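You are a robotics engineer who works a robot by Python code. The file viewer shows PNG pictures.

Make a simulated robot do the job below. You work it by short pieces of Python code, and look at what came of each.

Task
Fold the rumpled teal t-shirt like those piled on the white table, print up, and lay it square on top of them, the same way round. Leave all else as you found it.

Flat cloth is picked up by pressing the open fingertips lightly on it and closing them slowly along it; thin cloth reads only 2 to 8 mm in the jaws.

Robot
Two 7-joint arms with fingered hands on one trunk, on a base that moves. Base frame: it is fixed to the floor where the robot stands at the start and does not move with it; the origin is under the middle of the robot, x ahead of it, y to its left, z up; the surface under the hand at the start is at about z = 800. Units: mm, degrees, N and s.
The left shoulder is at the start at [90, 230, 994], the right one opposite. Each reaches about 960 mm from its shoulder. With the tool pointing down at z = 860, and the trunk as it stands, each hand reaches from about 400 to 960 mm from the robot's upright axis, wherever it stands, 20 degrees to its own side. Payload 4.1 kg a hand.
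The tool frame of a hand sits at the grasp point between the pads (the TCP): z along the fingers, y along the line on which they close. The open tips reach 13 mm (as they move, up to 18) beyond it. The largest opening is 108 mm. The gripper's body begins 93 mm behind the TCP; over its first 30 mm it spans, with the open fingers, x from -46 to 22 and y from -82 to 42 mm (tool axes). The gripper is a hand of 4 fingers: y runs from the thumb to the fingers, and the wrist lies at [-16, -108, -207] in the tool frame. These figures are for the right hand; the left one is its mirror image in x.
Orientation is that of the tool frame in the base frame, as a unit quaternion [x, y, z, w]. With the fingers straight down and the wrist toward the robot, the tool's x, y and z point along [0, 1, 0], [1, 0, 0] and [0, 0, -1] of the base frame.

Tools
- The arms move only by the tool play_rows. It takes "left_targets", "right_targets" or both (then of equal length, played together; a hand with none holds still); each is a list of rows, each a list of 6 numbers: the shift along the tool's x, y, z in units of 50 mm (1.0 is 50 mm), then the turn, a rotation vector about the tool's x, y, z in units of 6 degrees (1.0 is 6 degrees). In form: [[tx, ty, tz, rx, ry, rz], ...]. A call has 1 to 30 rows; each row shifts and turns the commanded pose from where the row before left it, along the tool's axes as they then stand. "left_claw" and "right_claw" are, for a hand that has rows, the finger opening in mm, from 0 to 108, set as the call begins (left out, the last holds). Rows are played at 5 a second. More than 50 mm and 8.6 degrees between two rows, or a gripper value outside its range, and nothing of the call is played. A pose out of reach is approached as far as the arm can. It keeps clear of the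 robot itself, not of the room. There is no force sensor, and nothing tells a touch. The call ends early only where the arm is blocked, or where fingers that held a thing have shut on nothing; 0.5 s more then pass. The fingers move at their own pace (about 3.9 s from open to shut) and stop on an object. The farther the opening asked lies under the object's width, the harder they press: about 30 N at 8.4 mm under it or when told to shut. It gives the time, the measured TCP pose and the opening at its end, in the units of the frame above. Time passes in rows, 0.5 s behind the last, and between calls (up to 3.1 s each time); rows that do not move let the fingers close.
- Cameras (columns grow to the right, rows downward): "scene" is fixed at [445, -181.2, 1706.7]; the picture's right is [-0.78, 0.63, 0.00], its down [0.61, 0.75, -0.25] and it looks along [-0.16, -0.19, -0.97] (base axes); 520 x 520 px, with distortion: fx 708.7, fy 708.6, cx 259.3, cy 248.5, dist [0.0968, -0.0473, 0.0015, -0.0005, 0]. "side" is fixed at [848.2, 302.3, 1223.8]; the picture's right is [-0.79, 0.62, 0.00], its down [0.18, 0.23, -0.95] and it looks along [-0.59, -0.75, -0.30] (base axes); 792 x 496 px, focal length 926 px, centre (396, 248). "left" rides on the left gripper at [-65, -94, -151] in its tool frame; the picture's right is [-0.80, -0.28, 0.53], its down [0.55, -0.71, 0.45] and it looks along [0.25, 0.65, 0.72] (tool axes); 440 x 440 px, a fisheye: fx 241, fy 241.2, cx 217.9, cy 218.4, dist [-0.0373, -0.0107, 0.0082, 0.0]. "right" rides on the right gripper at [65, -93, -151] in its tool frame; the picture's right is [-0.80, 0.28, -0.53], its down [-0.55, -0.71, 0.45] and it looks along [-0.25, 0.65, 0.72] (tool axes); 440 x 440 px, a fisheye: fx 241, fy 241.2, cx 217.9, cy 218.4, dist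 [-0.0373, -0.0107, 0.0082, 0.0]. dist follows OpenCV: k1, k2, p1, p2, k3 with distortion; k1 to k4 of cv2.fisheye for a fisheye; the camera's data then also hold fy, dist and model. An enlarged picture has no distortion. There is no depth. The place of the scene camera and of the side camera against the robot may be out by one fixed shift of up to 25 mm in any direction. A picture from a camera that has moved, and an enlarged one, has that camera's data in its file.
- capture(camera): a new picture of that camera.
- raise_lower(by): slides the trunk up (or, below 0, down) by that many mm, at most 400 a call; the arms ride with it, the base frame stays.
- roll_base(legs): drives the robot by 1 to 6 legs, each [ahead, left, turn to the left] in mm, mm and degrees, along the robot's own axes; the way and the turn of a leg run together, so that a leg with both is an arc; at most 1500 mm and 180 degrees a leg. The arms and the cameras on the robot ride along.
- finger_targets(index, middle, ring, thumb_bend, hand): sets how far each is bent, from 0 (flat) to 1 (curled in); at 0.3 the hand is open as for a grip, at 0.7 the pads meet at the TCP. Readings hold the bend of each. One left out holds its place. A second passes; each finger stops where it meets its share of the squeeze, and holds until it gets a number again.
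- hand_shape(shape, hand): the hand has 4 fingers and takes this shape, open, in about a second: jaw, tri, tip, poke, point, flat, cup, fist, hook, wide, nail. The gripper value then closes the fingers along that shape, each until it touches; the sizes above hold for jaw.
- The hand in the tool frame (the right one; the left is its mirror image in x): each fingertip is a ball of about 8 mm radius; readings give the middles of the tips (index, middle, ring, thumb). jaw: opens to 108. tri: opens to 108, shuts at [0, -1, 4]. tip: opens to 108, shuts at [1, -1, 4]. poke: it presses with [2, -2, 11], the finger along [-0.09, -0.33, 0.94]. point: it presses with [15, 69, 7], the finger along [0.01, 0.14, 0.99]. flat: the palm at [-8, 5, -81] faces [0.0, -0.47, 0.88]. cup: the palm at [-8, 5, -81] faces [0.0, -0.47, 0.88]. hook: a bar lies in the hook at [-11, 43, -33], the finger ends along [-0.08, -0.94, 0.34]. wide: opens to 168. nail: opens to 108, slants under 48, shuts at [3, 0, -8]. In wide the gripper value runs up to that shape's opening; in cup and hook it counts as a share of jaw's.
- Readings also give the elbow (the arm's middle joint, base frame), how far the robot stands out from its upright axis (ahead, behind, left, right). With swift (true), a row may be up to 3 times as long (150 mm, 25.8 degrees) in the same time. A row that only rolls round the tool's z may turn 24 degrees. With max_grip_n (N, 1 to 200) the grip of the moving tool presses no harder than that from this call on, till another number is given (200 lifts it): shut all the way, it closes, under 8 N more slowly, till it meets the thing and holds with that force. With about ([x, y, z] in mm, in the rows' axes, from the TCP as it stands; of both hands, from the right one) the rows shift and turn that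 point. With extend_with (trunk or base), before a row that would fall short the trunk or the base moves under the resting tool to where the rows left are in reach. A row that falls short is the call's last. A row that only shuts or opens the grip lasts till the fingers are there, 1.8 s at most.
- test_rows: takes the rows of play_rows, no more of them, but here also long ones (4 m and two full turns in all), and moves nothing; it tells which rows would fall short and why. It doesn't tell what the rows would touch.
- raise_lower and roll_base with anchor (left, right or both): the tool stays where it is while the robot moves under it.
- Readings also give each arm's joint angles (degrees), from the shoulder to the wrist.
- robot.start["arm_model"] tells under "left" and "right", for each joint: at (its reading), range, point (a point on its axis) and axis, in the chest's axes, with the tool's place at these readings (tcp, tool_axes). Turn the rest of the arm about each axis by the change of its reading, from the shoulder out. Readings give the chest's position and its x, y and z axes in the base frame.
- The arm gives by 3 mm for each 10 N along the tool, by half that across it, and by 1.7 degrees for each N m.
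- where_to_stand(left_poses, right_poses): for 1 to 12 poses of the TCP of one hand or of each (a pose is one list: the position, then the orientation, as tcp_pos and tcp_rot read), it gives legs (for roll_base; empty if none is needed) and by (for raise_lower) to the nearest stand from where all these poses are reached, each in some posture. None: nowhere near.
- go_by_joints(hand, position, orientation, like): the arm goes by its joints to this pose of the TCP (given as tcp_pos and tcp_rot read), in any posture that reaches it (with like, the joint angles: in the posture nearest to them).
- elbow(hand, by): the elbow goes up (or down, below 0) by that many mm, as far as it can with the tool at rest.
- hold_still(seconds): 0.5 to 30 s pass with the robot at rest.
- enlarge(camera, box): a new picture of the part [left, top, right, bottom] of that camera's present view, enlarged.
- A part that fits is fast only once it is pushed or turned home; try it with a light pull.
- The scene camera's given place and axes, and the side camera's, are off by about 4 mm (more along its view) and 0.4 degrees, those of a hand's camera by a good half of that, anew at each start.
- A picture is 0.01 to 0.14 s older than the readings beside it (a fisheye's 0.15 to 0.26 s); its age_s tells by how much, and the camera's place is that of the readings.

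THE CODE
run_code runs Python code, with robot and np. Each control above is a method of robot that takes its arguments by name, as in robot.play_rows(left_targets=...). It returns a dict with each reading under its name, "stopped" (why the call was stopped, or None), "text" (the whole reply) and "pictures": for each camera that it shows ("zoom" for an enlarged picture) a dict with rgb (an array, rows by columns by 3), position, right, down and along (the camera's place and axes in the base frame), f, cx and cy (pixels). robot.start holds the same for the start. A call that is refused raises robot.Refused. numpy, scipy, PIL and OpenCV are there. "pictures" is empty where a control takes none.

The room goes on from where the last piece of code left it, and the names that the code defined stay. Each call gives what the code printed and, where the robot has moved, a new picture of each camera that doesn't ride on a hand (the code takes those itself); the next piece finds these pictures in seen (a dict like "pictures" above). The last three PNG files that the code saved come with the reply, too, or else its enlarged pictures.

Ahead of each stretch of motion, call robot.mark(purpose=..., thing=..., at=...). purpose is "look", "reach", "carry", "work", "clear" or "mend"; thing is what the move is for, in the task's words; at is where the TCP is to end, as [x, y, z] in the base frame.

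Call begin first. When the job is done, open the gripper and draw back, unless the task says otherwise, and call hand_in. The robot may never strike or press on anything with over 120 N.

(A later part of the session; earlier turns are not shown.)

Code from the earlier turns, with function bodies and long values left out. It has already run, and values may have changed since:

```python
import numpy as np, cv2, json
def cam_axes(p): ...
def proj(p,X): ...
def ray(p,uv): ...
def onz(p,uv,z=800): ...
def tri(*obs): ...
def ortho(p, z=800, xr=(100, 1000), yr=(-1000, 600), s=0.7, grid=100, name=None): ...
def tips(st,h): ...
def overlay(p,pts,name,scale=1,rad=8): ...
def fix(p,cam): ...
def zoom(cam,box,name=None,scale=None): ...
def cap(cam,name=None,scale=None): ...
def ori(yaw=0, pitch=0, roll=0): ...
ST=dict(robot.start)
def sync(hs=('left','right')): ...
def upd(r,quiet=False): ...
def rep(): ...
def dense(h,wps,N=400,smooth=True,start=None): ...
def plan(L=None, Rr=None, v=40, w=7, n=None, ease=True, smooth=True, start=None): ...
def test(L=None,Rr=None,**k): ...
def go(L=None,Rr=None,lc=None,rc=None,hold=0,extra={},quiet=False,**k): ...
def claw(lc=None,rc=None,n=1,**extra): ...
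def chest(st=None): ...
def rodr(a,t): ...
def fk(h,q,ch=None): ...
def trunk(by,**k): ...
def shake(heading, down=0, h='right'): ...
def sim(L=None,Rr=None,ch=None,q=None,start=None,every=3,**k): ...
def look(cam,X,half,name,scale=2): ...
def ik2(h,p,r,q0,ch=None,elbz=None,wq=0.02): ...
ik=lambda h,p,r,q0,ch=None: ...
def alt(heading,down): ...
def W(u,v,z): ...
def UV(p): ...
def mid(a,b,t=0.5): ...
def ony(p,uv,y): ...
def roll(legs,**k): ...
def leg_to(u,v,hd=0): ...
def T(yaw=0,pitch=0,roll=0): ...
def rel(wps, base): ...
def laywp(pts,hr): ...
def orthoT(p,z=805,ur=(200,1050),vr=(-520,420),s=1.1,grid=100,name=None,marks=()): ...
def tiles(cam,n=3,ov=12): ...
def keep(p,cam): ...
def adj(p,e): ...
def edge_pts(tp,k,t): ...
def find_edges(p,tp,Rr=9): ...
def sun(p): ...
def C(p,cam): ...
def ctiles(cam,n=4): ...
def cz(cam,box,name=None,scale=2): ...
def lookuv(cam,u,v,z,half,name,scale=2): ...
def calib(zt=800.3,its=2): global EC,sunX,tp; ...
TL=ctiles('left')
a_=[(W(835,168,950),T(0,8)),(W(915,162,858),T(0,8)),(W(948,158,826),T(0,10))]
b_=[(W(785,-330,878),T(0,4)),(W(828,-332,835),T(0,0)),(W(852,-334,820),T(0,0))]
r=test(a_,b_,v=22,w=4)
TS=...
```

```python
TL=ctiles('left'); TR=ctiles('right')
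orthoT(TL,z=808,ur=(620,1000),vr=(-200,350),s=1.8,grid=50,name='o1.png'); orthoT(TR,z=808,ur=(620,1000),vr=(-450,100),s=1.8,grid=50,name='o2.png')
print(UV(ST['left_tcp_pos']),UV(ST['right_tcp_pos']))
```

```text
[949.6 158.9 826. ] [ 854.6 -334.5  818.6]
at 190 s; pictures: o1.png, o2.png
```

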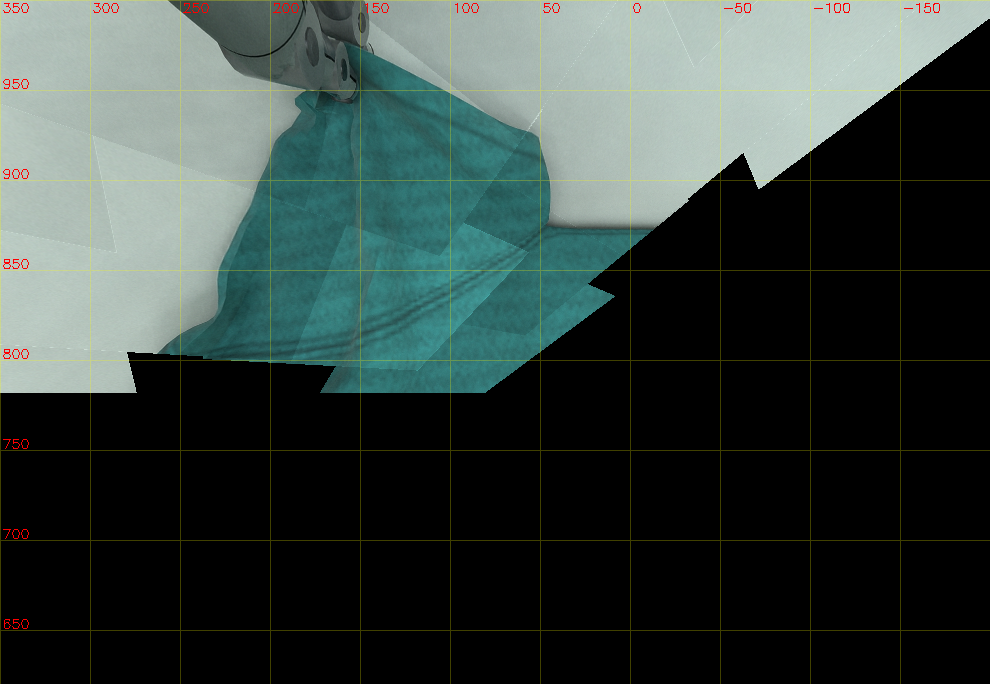

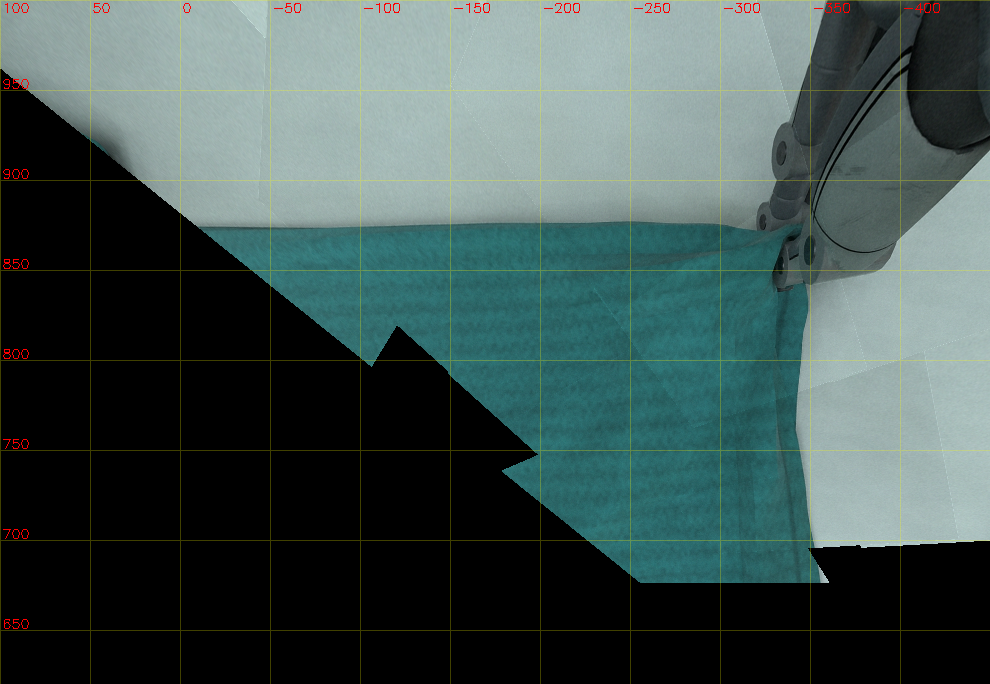

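```python
robot.mark(purpose='work',thing='far side of the teal t-shirt, folded in',at=[float(x) for x in W(583,155,830)])
go([(W(893,158,930),T(0,10)),(W(765,156,992),T(0,14))],[(W(830,-334,868),T(0,6)),(W(770,-334,894),T(0,14))],v=24,w=5,quiet=True)
roll([leg_to(-60,-50,0)],anchor='both')
a_=[(W(660,155,955),T(2,20)),(W(603,155,880),T(4,25)),(W(583,155,830),T(5,27))]
b_=[(W(722,-334,878),T(0,22)),(W(697,-334,848),T(0,28)),(W(688,-334,824),T(0,30))]
r=test(a_,b_,v=20,w=4)
if 'every row' in r['text']:
    go(a_,b_,v=20,w=4)
    TS=[C(p,'scene') for p in tiles('scene',2)]; orthoT(TS,z=812,ur=(250,850),vr=(-520,200),s=1.3,grid=50,name='o1.png')
    TL=ctiles('left'); orthoT(TL,z=812,ur=(450,850),vr=(-300,350),s=1.5,grid=50,name='o2.png'); pl=cap('left','left.png',2)
```

```text
t 197.6 base [-63.3, -36.7, -9.3] chest z 1064.2
  left [781.1, 31.4, 991.3] err [ 1.  -0.3 -0.7] 0.3 open 0.0 q [84.2, 55.4, -73.5, 93.3, 49.8, -62.9, 67.5] elb [411.0, 337.0, 1124.0]
  right [708.8, -453.5, 891.8] err [ 2.1 -0.7 -2.2] 0.3 open 0.0 q [93.0, 62.1, -108.1, 91.4, 43.4, -35.6, 85.1] elb [240.0, -560.0, 1166.0]
15 rows: every row is in reach
left fingertips at the last pose, as now bent (base frame): [[607.0, 47.0, 827.0], [606.0, 67.0, 825.0], [603.0, 85.0, 829.0], [599.0, 57.0, 823.0]]
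right fingertips at the last pose, as now bent (base frame): [[635.0, -431.0, 819.0], [630.0, -449.0, 819.0], [625.0, -466.0, 821.0], [623.0, -438.0, 814.0]]
t 201.3 base [-63.3, -36.7, -9.3] chest z 1064.2
  left [600.9, 58.8, 828.5] err [ 0.6 -1.  -1.5] 0.2 open 0.0 q [58.2, 61.9, -81.6, 128.4, 0.6, -80.4, 101.8] elb [354.0, 421.0, 1003.0]
  right [627.9, -439.7, 822.6] err [ 2.2  0.  -1.4] 0.3 open 0.0 q [70.2, 69.5, -97.2, 106.3, -5.4, -48.0, 113.9] elb [180.0, -615.0, 1075.0]
at 201 s; pictures: scene, side, o1.png, o2.png, left.png
```

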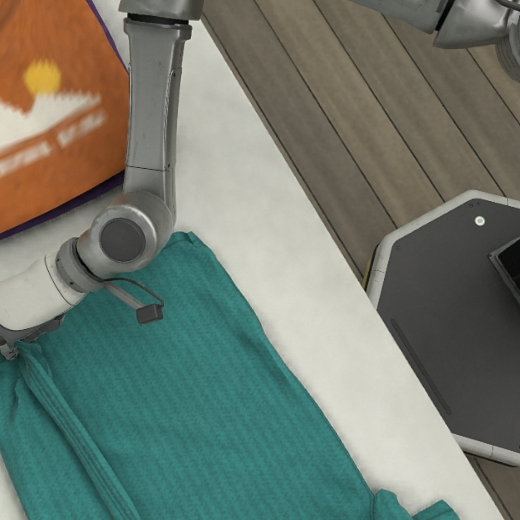

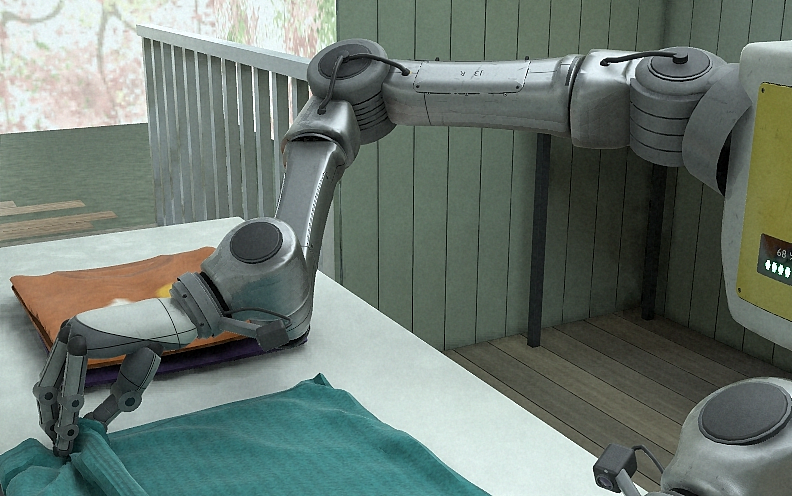

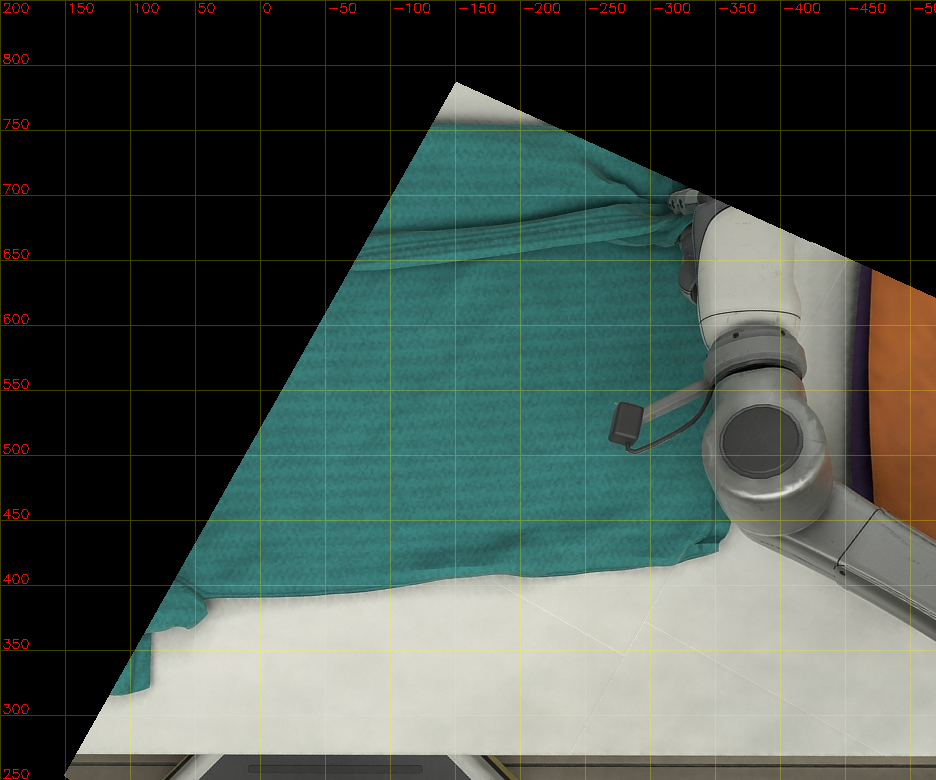

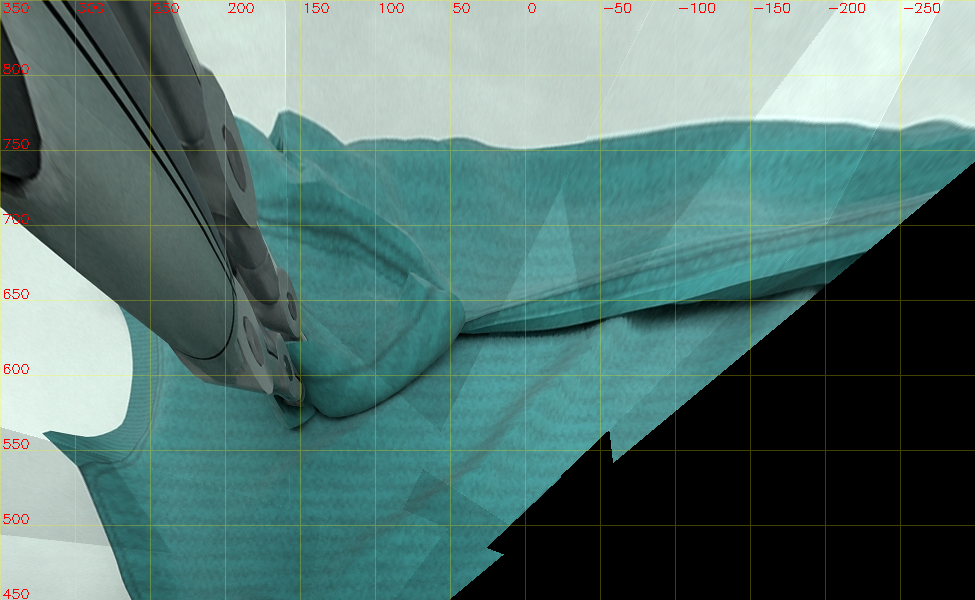

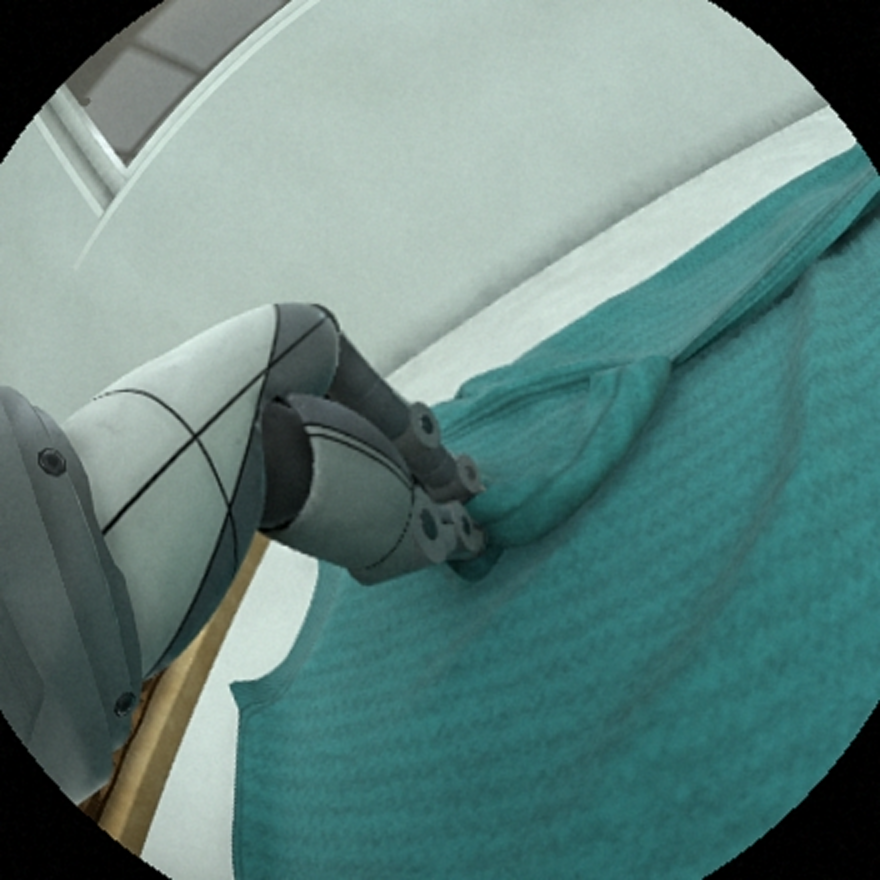

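```python
robot.mark(purpose='clear',thing='far side of the teal t-shirt',at=[float(x) for x in W(440,200,960)])
claw(lc=26,rc=26,n=5)
a_=[(W(545,152,836),T(5,27)),(W(500,175,900),T(-10,15)),(W(450,235,985),T(-35,0))]
b_=[(W(652,-334,831),T(0,30)),(W(590,-345,900),T(5,15)),(W(480,-385,985),T(30,0))]
sim(a_,b_,v=25,w=6,every=5); r=test(a_,b_,v=25,w=6)
if 'every row' in r['text']:
    go(a_,b_,v=25,w=6,lc=42,rc=42)
    TS=[C(p,'scene') for p in tiles('scene',2)]; TL=ctiles('left'); TR=ctiles('right')
    orthoT(TS,z=810,ur=(250,850),vr=(-520,200),s=1.3,grid=50,name='o1.png'); orthoT(TL,z=810,ur=(250,850),vr=(-400,380),s=1.3,grid=50,name='o2.png'); orthoT(TR,z=810,ur=(250,850),vr=(-450,330),s=1.3,grid=50,name='o3.png')
```

```text
t 203.4 base [-63.3, -36.7, -9.3] chest z 1064.1
  left [601.2, 58.7, 828.7] err [ 0.9 -1.1 -1.3] 0.2 open 27.0 q [58.3, 62.0, -81.5, 128.4, 0.7, -80.4, 101.8] elb [354.0, 421.0, 1004.0]
  right [627.8, -440.2, 821.7] err [ 2.1 -0.5 -2.3] 0.6 open 18.4 q [69.9, 69.4, -97.1, 106.3, -6.1, -48.3, 114.0] elb [179.0, -615.0, 1073.0]
left 4 [531.9  81.2 877.4] q [ 62.  75. -79. 143.  15. -72.  94.] e 0.0 elb [ 317.  472. 1069.] wr [ 372.  138. 1038.]
left 9 [493.7 131.9 955.1] q [ 134.   91. -143.  143.   50.  -32.   69.] e 0.0 elb [ 217.  482. 1271.] wr [ 397.  216. 1151.]
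left 12 [481.8 160.  985. ] q [ 146.   93. -144.  139.   89.  -34.   31.] e 0.0 elb [ 188.  488. 1284.] wr [ 415.  247. 1192.]
right 4 [ 547.2 -434.4  876.1] q [  81.   82. -102.  123.   14.  -46.  100.] e 0.0 elb [ 125. -634. 1145.] wr [ 375. -433. 1034.]
right 9 [ 457.7 -445.1  956.1] q [ 103.   96. -107.  133.   66.  -39.   51.] e 0.0 elb [  35. -638. 1214.] wr [ 335. -484. 1152.]
right 12 [ 412.3 -456.8  985. ] q [ 110.  102. -104.  132.   93.  -46.   24.] e 0.0 elb [  -1. -638. 1221.] wr [ 317. -510. 1192.]
13 rows: every row is in reach
left fingertips at the last pose, as now bent (base frame): [[491.0, 138.0, 979.0], [504.0, 151.0, 979.0], [516.0, 164.0, 983.0], [466.0, 174.0, 980.0]]
right fingertips at the last pose, as now bent (base frame): [[425.0, -442.0, 978.0], [432.0, -460.0, 978.0], [435.0, -476.0, 982.0], [402.0, -460.0, 980.0]]
t 207.1 base [-63.3, -36.7, -9.3] chest z 1063.3
  left [481.4, 157.8, 982.8] err [-0.4 -2.2 -2.2] 0.3 open 41.8 q [130.3, 97.7, -124.7, 139.9, 87.7, -40.5, 32.2] elb [190.0, 503.0, 1250.0]
  right [413.9, -455.9, 981.2] err [ 1.6  0.9 -3.8] 0.5 open 42.1 q [112.7, 101.4, -106.9, 132.6, 91.4, -45.0, 25.5] elb [-2.0, -639.0, 1221.0]
at 207 s; pictures: scene, side, o1.png, o2.png, o3.png
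```

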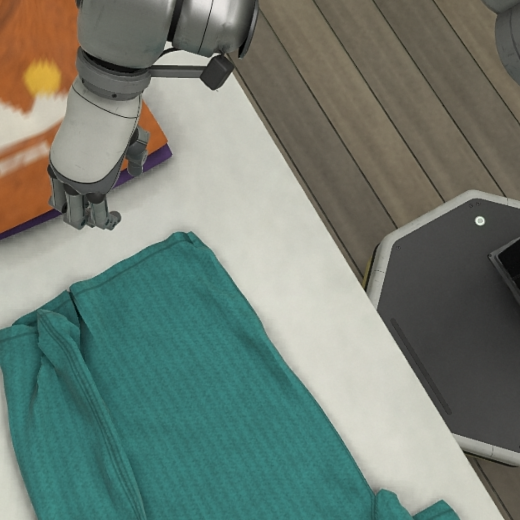

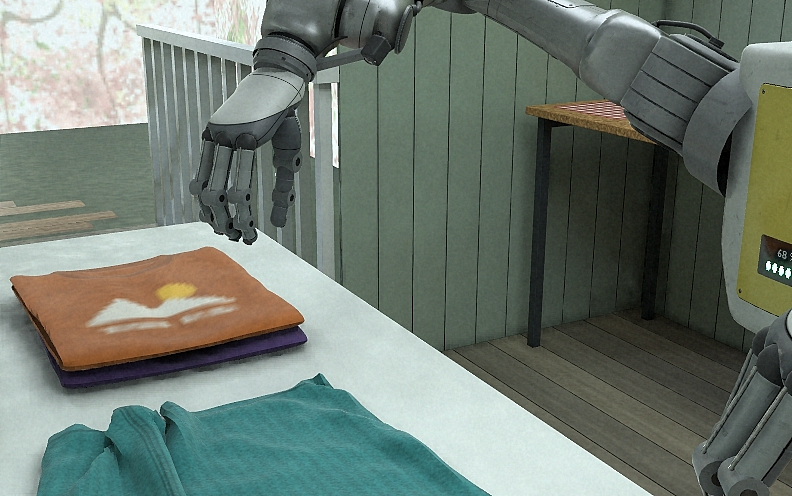

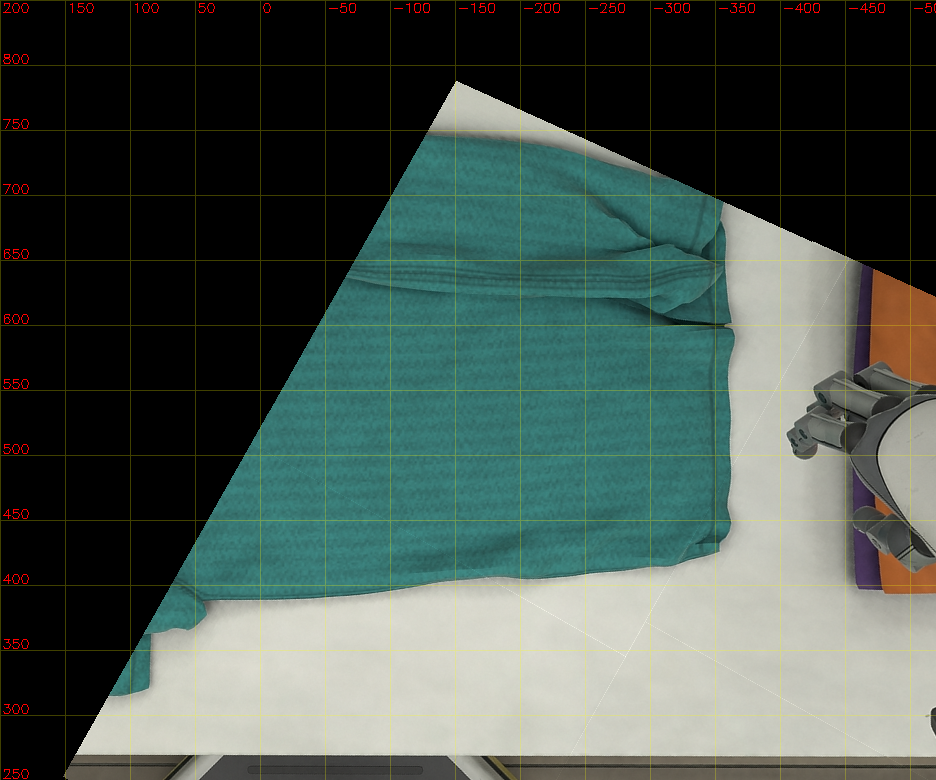

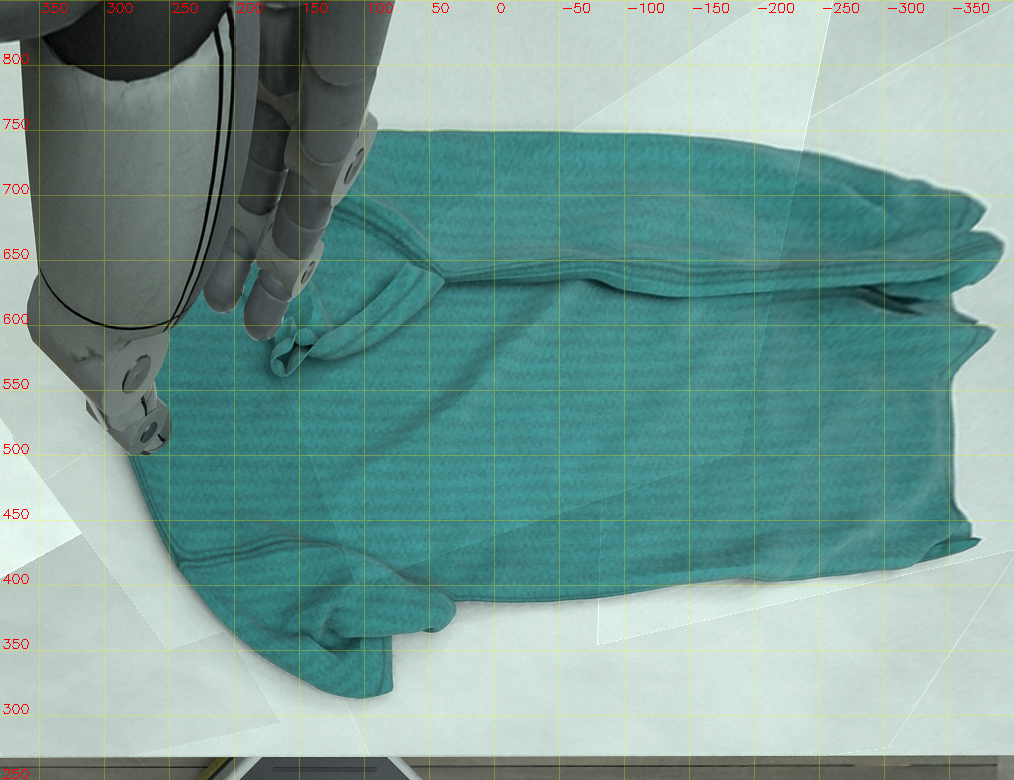

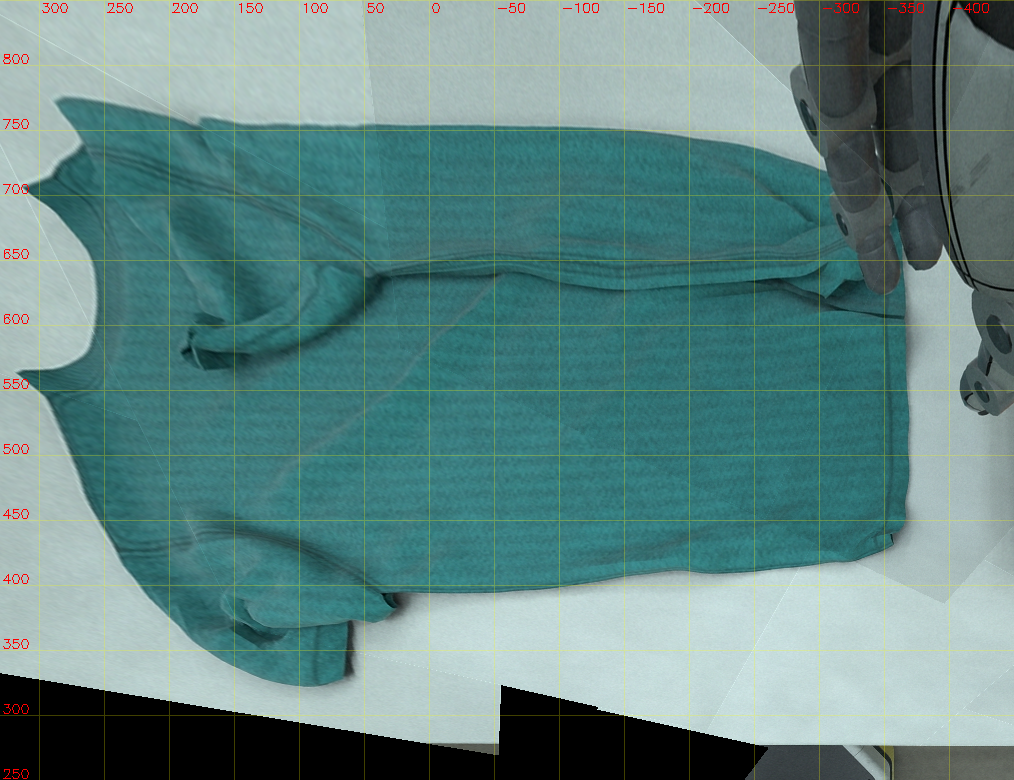

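```python
za0=lookuv('left',345,100,812,60,'z1.png'); zc0=cz('scene',[150,205,230,285],'z2.png',1.5); zs0=cz('side',[270,355,380,425],'z3.png',1)
robot.mark(purpose='reach',thing='near cuff and hem corner of the teal t-shirt',at=[float(x) for x in W(330,95,814)])
B=(-160,-50,0)
a_=[(W(332,97,880),T(45,3)),(W(332,97,814),T(45,3))]; b_=[(W(430,-335,880),T(5,3)),(W(430,-335,814),T(5,3))]
sim(rel(a_,B),rel(b_,B),v=25,every=3); r=test(rel(a_,B),rel(b_,B),v=25)
```

```text
left [388.1 239.8]
left 2 [470.3 117.8 980. ] q [ 145.   84. -146.  143.   67.  -36.   70.] e 8.0 elb [ 216.  448. 1321.] wr [ 393.  184. 1189.]
left 5 [457.9  72.5 959.7] q [ 145.   64. -146.  143.   62.  -42.  108.] e 25.3 elb [ 260.  342. 1380.] wr [ 384.   95. 1176.]
left 8 [449.6  42.2 927.6] q [ 146.   43. -146.  143.   66.  -47.  141.] e 22.5 elb [ 278.  208. 1411.] wr [ 362.   17. 1139.]
left 11 [446.1  29.2 887.6] q [ 146.   28. -146.  143.   73.  -48.  167.] e 4.1 elb [ 281.  105. 1402.] wr [ 342.  -24. 1089.]
left 14 [446.   28.9 825. ] q [ 121.   38. -130.  142.   67.  -74.  171.] e 0.0 elb [ 388.  183. 1294.] wr [ 340.  -27. 1026.]
left 15 [446.   28.9 814. ] q [ 118.   38. -128.  142.   66.  -78.  171.] e 0.0 elb [ 400.  192. 1273.] wr [ 340.  -27. 1015.]
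right 2 [ 431.8 -442.8  980. ] q [ 112.   98. -107.  132.   85.  -44.   36.] e 0.0 elb [  21. -634. 1227.] wr [ 330. -488. 1186.]
right 5 [ 452.7 -427.8  959.7] q [ 108.   93. -108.  133.   71.  -44.   52.] e 0.0 elb [  51. -630. 1226.] wr [ 344. -462. 1164.]
right 8 [ 466.7 -417.7  927.6] q [ 102.   89. -109.  133.   58.  -45.   68.] e 0.0 elb [  78. -629. 1215.] wr [ 352. -440. 1131.]
right 11 [ 472.7 -413.4  887.6] q [  95.   86. -109.  133.   45.  -48.   83.] e 0.0 elb [ 102. -629. 1195.] wr [ 354. -423. 1089.]
right 14 [ 472.9 -413.3  825. ] q [  86.   82. -109.  131.   32.  -48.   91.] e 0.0 elb [ 121. -631. 1162.] wr [ 353. -421. 1026.]
right 15 [ 472.9 -413.3  814. ] q [  85.   82. -109.  130.   30.  -47.   92.] e 0.0 elb [ 124. -631. 1155.] wr [ 353. -421. 1015.]
16 rows: left hand would fall short: row 3, 4, 5, 6, 7, 8, 9, 10, 11, 12, 13, 14, 15 (row 3: joint 3, 4 at its end (1 is at the shoulder); short by 10.0 mm and 4.0 degrees; another posture of the arm reaches the last pose; with extend_with the robot looks for a place from which the rows are in reach)
left fingertips at the last pose, as now bent (base frame): [[476.0, 37.0, 810.0], [465.0, 52.0, 810.0], [454.0, 66.0, 814.0], [423.0, 11.0, 807.0]]
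right fingertips at the last pose, as now bent (base frame): [[505.0, -406.0, 808.0], [504.0, -425.0, 809.0], [503.0, -442.0, 813.0], [447.0, -412.0, 806.0]]
at 207 s; pictures: scene, side, z1.png, z2.png, z3.png
```

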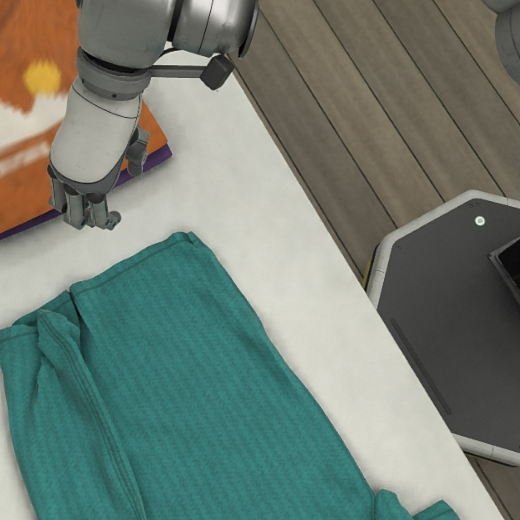

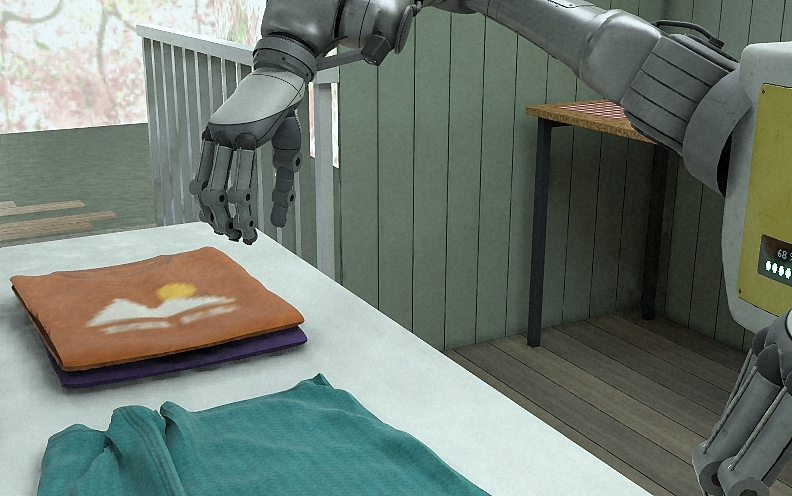

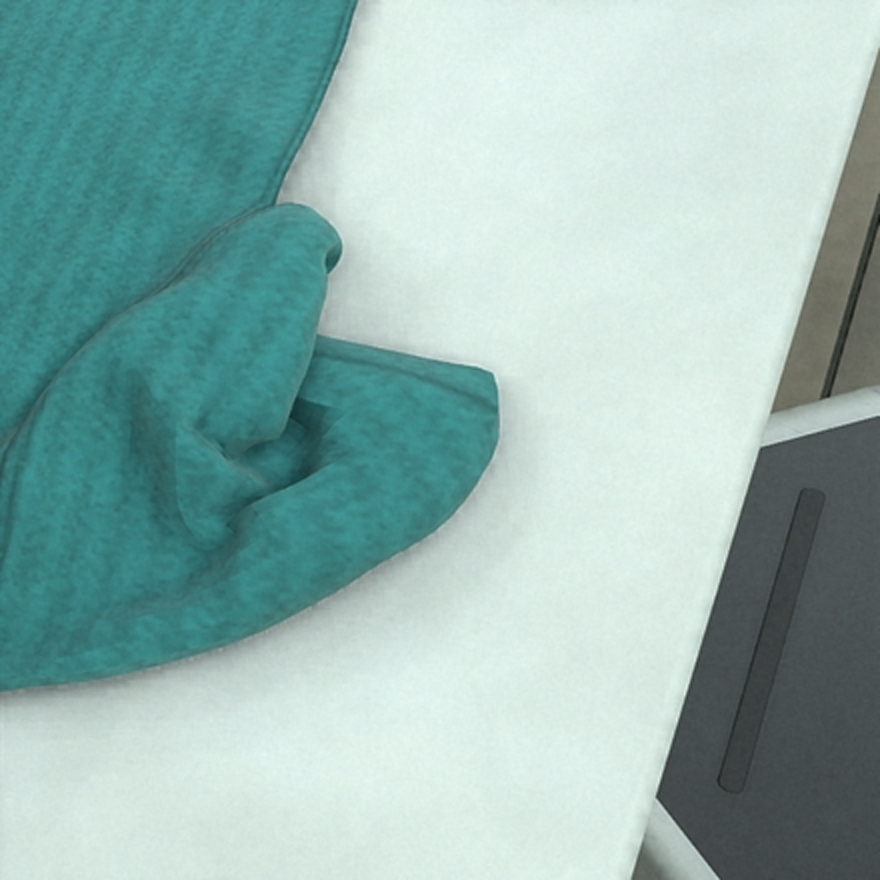

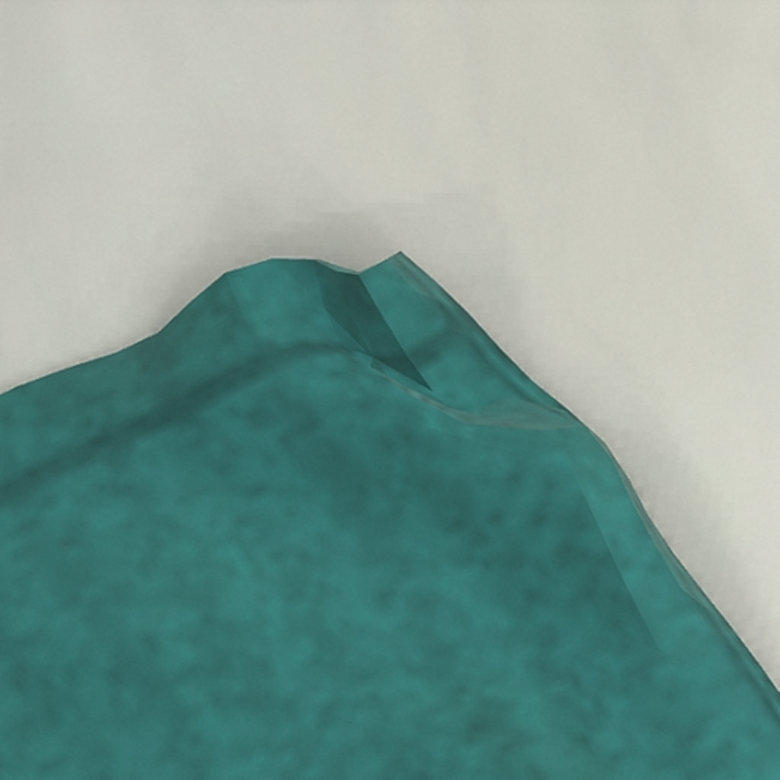

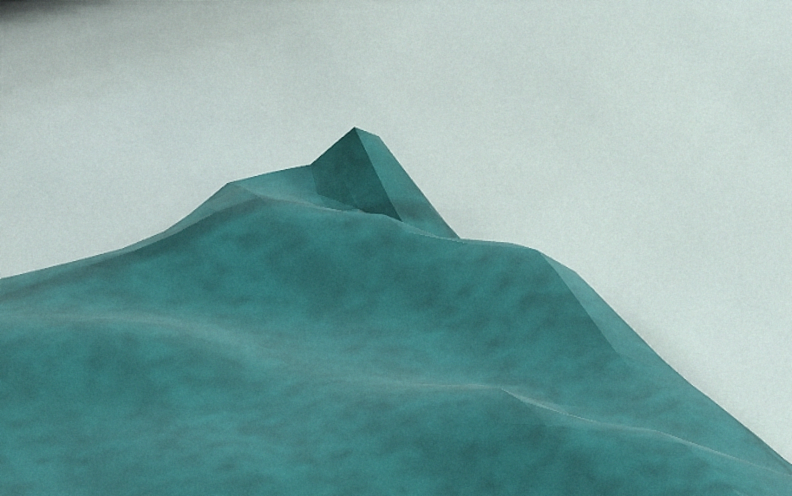

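```python
B=(-250,-50,0)
a_=[(W(326,98,880),T(20,3)),(W(326,98,814),T(20,3)),(W(285,135,835),T(20,5)),(W(350,145,935),T(12,0)),(W(490,150,990),T(0,0))]
b_=[(W(428,-334,880),T(5,3)),(W(428,-334,814),T(5,3)),(W(400,-334,822),T(0,5)),(W(430,-334,870),T(0,0)),(W(495,-334,895),T(0,0))]
sim(rel(a_,B),rel(b_,B),v=25,every=5); r=test(rel(a_,B),rel(b_,B),v=25)
```

```text
left 4 [516.9  53.3 943.4] q [ 118.   73. -119.  139.   54.  -55.   97.] e 0.0 elb [ 316.  402. 1274.] wr [ 411.   98. 1147.]
left 9 [529.   16.3 849. ] q [ 108.   54. -119.  134.   49.  -74.  133.] e 0.0 elb [ 399.  301. 1231.] wr [ 409.   10. 1050.]
left 14 [498.4  59.4 849.7] q [ 107.   61. -122.  143.   42.  -76.  134.] e 0.0 elb [ 379.  346. 1229.] wr [ 375.   56. 1049.]
left 19 [577.5  58.  947. ] q [ 118.   67. -117.  128.   63.  -60.  104.] e 0.0 elb [ 340.  364. 1281.] wr [ 469.   73. 1154.]
left 24 [688.5  42.8 988.8] q [ 116.   60. -114.  104.   78.  -49.   76.] e 0.0 elb [ 364.  326. 1279.] wr [ 584.   75. 1196.]
left 25 [699.3  41.1 990. ] q [ 116.   59. -114.  102.   79.  -49.   73.] e 0.0 elb [ 368.  320. 1276.] wr [ 595.   75. 1197.]
right 4 [ 521.8 -434.3  943.4] q [ 104.   84. -108.  121.   71.  -41.   53.] e 0.0 elb [ 112. -615. 1225.] wr [ 411. -465. 1147.]
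right 9 [ 559.9 -426.5  849. ] q [  90.   75. -107.  116.   46.  -43.   81.] e 0.0 elb [ 170. -607. 1169.] wr [ 440. -434. 1050.]
right 14 [ 534.  -422.3  828.5] q [  86.   76. -105.  121.   37.  -49.   91.] e 0.0 elb [ 161. -615. 1153.] wr [ 410. -419. 1027.]
right 19 [ 569.7 -428.1  875.6] q [  94.   73. -105.  114.   57.  -48.   78.] e 0.0 elb [ 180. -596. 1185.] wr [ 460. -427. 1083.]
right 24 [ 621.  -436.5  894.5] q [  96.   68. -105.  103.   65.  -47.   70.] e 0.0 elb [ 210. -574. 1190.] wr [ 512. -435. 1102.]
right 25 [ 626.  -437.4  895. ] q [  96.   67. -105.  102.   66.  -46.   70.] e 0.0 elb [ 214. -572. 1190.] wr [ 517. -436. 1102.]
26 rows: every row is in reach
left fingertips at the last pose, as now bent (base frame): [[727.0, 28.0, 985.0], [730.0, 46.0, 985.0], [733.0, 64.0, 989.0], [672.0, 47.0, 986.0]]
right fingertips at the last pose, as now bent (base frame): [[658.0, -433.0, 889.0], [656.0, -452.0, 889.0], [653.0, -469.0, 893.0], [600.0, -434.0, 890.0]]
at 207 s; pictures: scene, side
```

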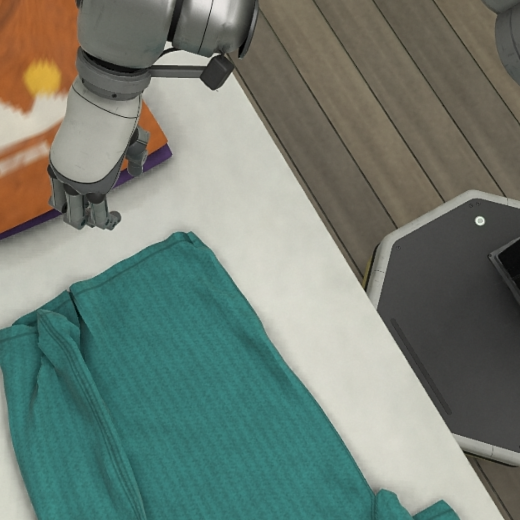

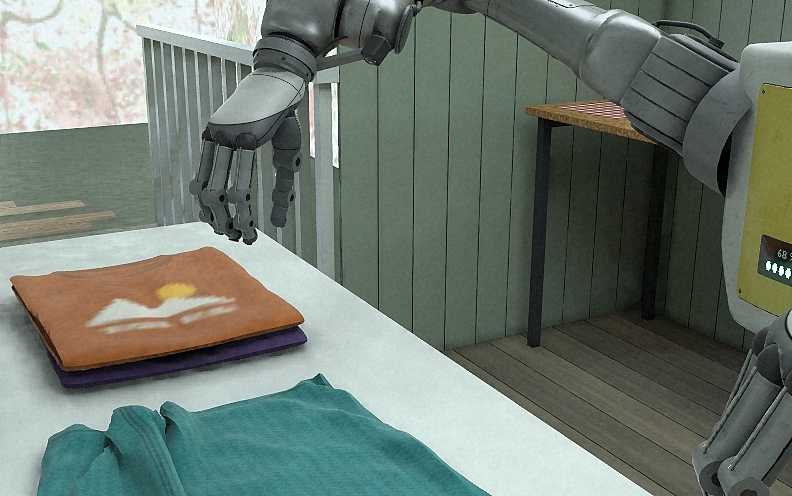

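```python
roll([leg_to(-250,-50,0)])
a_=[(W(320,102,865),T(12,3))]; b_=[(W(426,-334,865),T(3,3))]
go(a_,b_,v=28,lc=38,rc=38)
TL=ctiles('left'); TR=ctiles('right')
orthoT(TL,z=808,ur=(260,460),vr=(-20,260),s=3,grid=20,name='o1.png'); orthoT(TR,z=808,ur=(360,560),vr=(-420,-140),s=3,grid=20,name='o2.png')
```

```text
t 208.8 base [-253.7, -5.8, -9.4] chest z 1063.3
  left [295.1, 183.5, 981.2] err [0. 0. 0.] 0.0 open 41.8 q [130.1, 97.5, -124.7, 139.6, 87.8, -40.4, 32.1] elb [3.0, 529.0, 1250.0]
  right [225.7, -430.4, 979.3] err [0. 0. 0.] 0.0 open 42.1 q [112.6, 101.1, -107.0, 132.4, 91.4, -44.9, 25.5] elb [-192.0, -612.0, 1222.0]
t 211.5 base [-253.6, -5.8, -9.4] chest z 1063.1
  left [329.8, 49.3, 866.6] err [-2.4 -0.2  1.6] 0.3 open 38.2 q [108.3, 59.6, -118.3, 138.6, 44.8, -71.2, 126.6] elb [192.0, 358.0, 1238.0]
  right [365.7, -397.4, 866.8] err [-1.4  0.4  1.8] 0.1 open 37.4 q [93.9, 75.7, -107.8, 118.7, 47.5, -45.9, 83.0] elb [-26.0, -580.0, 1183.0]
at 212 s; pictures: scene, side, o1.png, o2.png
```

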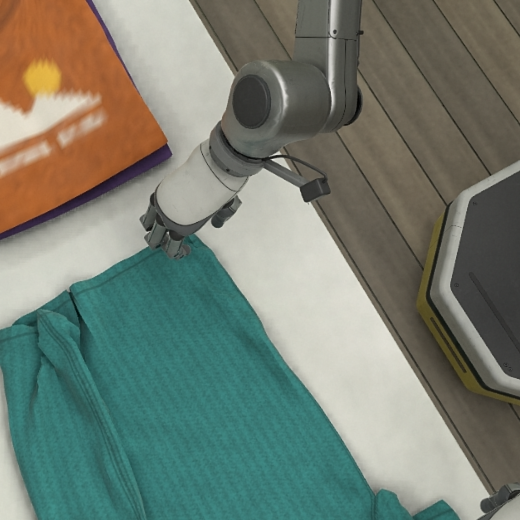

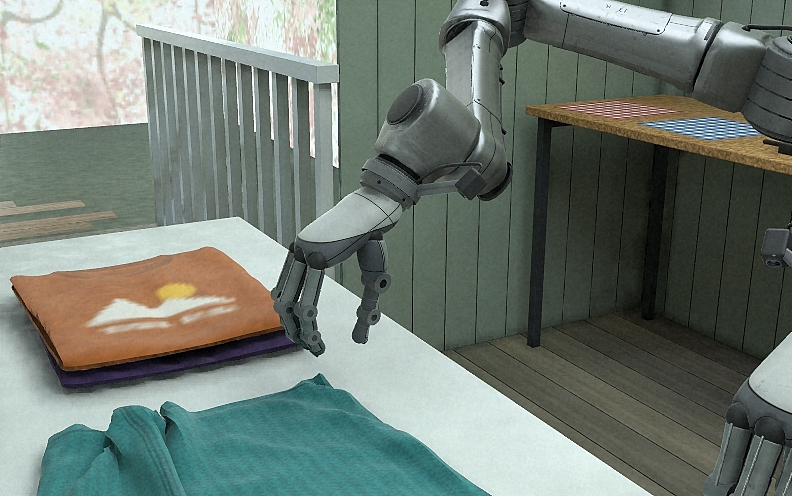

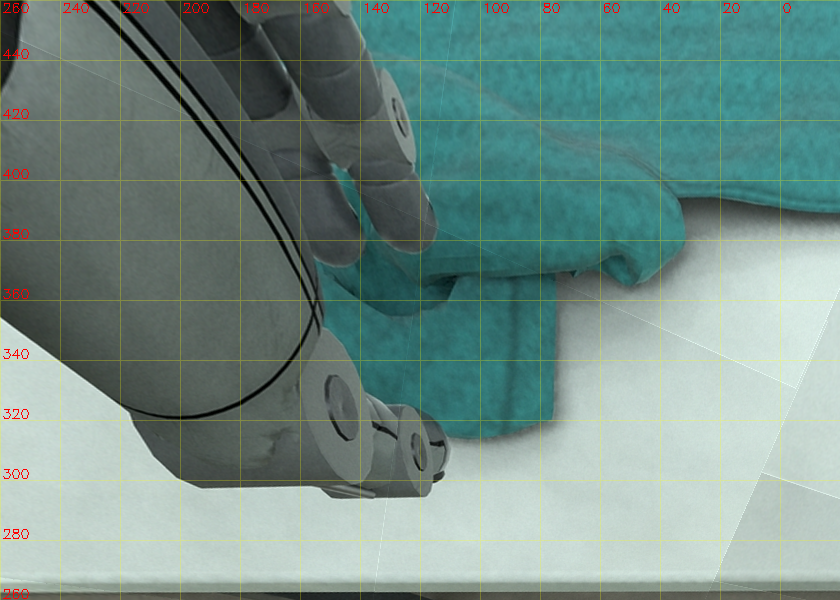

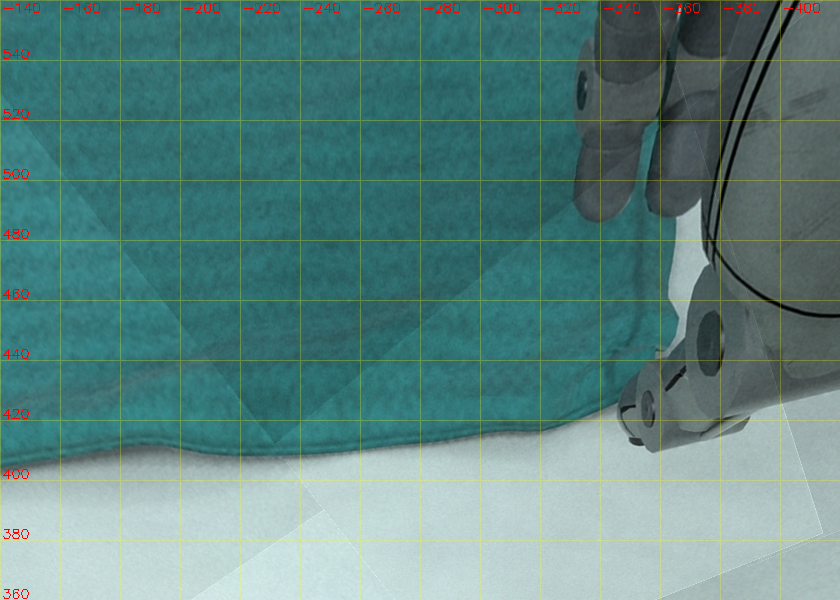

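```python
go([(W(322,97,835),T(12,3)),(W(322,97,811.5),T(12,3))],[(W(427,-341,835),T(3,3)),(W(427,-341,811.5),T(3,3))],v=16)
print(np.array([UV(x) for x in tips(ST,'left')]),np.array([UV(x) for x in tips(ST,'right')]))
go([(W(328,98,812),None)],[(W(431,-341,812),None)],n=6,ease=False,lc=0,rc=0,hold=3)
for h in('left','right'): print(h,ST[h+'_fingertips'])
robot.mark(purpose='work',thing='near side of the teal t-shirt, drawn out flat',at=[float(x) for x in W(292,140,826)])
go([(W(312,115,832),T(20,3)),(W(292,142,826),T(28,3))],[(W(420,-341,822),T(0,3)),(W(408,-341,820),T(0,3))],v=14,w=4)
TL=ctiles('left'); TS=[C(p,'scene') for p in tiles('scene',2)]
orthoT(TL,z=808,ur=(250,800),vr=(-300,350),s=1.4,grid=50,name='o1.png'); orthoT(TS,z=810,ur=(250,850),vr=(-520,200),s=1.3,grid=50,name='o2.png')
```

```text
t 212.9 base [-253.6, -5.8, -9.4] chest z 1063.6
  left [330.8, 44.3, 814.3] err [-2.6  0.   2.8] 0.3 open 38.2 q [101.8, 55.5, -120.3, 135.7, 37.4, -71.9, 130.8] elb [214.0, 344.0, 1200.0]
  right [365.7, -404.7, 815.6] err [-1.3  0.2  4.1] 0.2 open 38.0 q [86.6, 73.9, -107.1, 116.0, 39.5, -43.7, 86.7] elb [-18.0, -584.0, 1151.0]
[[346.6  94.  813.2]
 [343.9 112.5 812.4]
 [339.5 129.8 815.6]
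 [293.4  93.7 809.2]] [[ 451.2 -330.7  813.2]
 [ 453.3 -349.3  813. ]
 [ 453.3 -366.7  816.5]
 [ 399.1 -344.6  811.1]]
t 215.1 base [-253.6, -5.8, -9.4] chest z 1063.4
  left [337.2, 44.7, 814.8] err [-2.2  0.4  2.8] 0.3 open 0.0 q [101.8, 55.6, -120.1, 134.8, 37.7, -71.2, 129.9] elb [213.0, 345.0, 1200.0]
  right [370.9, -404.7, 815.6] err [-0.   0.8  3.6] 0.4 open 0.0 q [86.6, 73.4, -107.0, 115.2, 39.7, -43.5, 86.5] elb [-15.0, -583.0, 1150.0]
left [[-8.1, 2.6, 3.9], [8.7, 1.2, 4.5], [27.1, 0.7, 1.2], [0.3, -10.9, 4.5]]
right [[8.2, 0.5, 4.6], [-9.9, 4.5, 5.2], [-27.0, 1.2, 0.9], [1.3, -5.0, 3.6]]
t 217.4 base [-253.6, -5.8, -9.4] chest z 1063.7
  left [308.7, 93.4, 826.9] err [-2.2 -0.1  0.9] 0.5 open 0.0 q [103.5, 58.8, -120.4, 141.9, 44.9, -81.8, 142.1] elb [202.0, 361.0, 1212.0]
  right [347.7, -401.2, 821.1] err [-0.5  0.6  1.1] 0.3 open 0.0 q [87.2, 75.6, -107.5, 120.3, 37.7, -47.4, 91.1] elb [-28.0, -589.0, 1156.0]
at 218 s; pictures: scene, side, o1.png, o2.png
```

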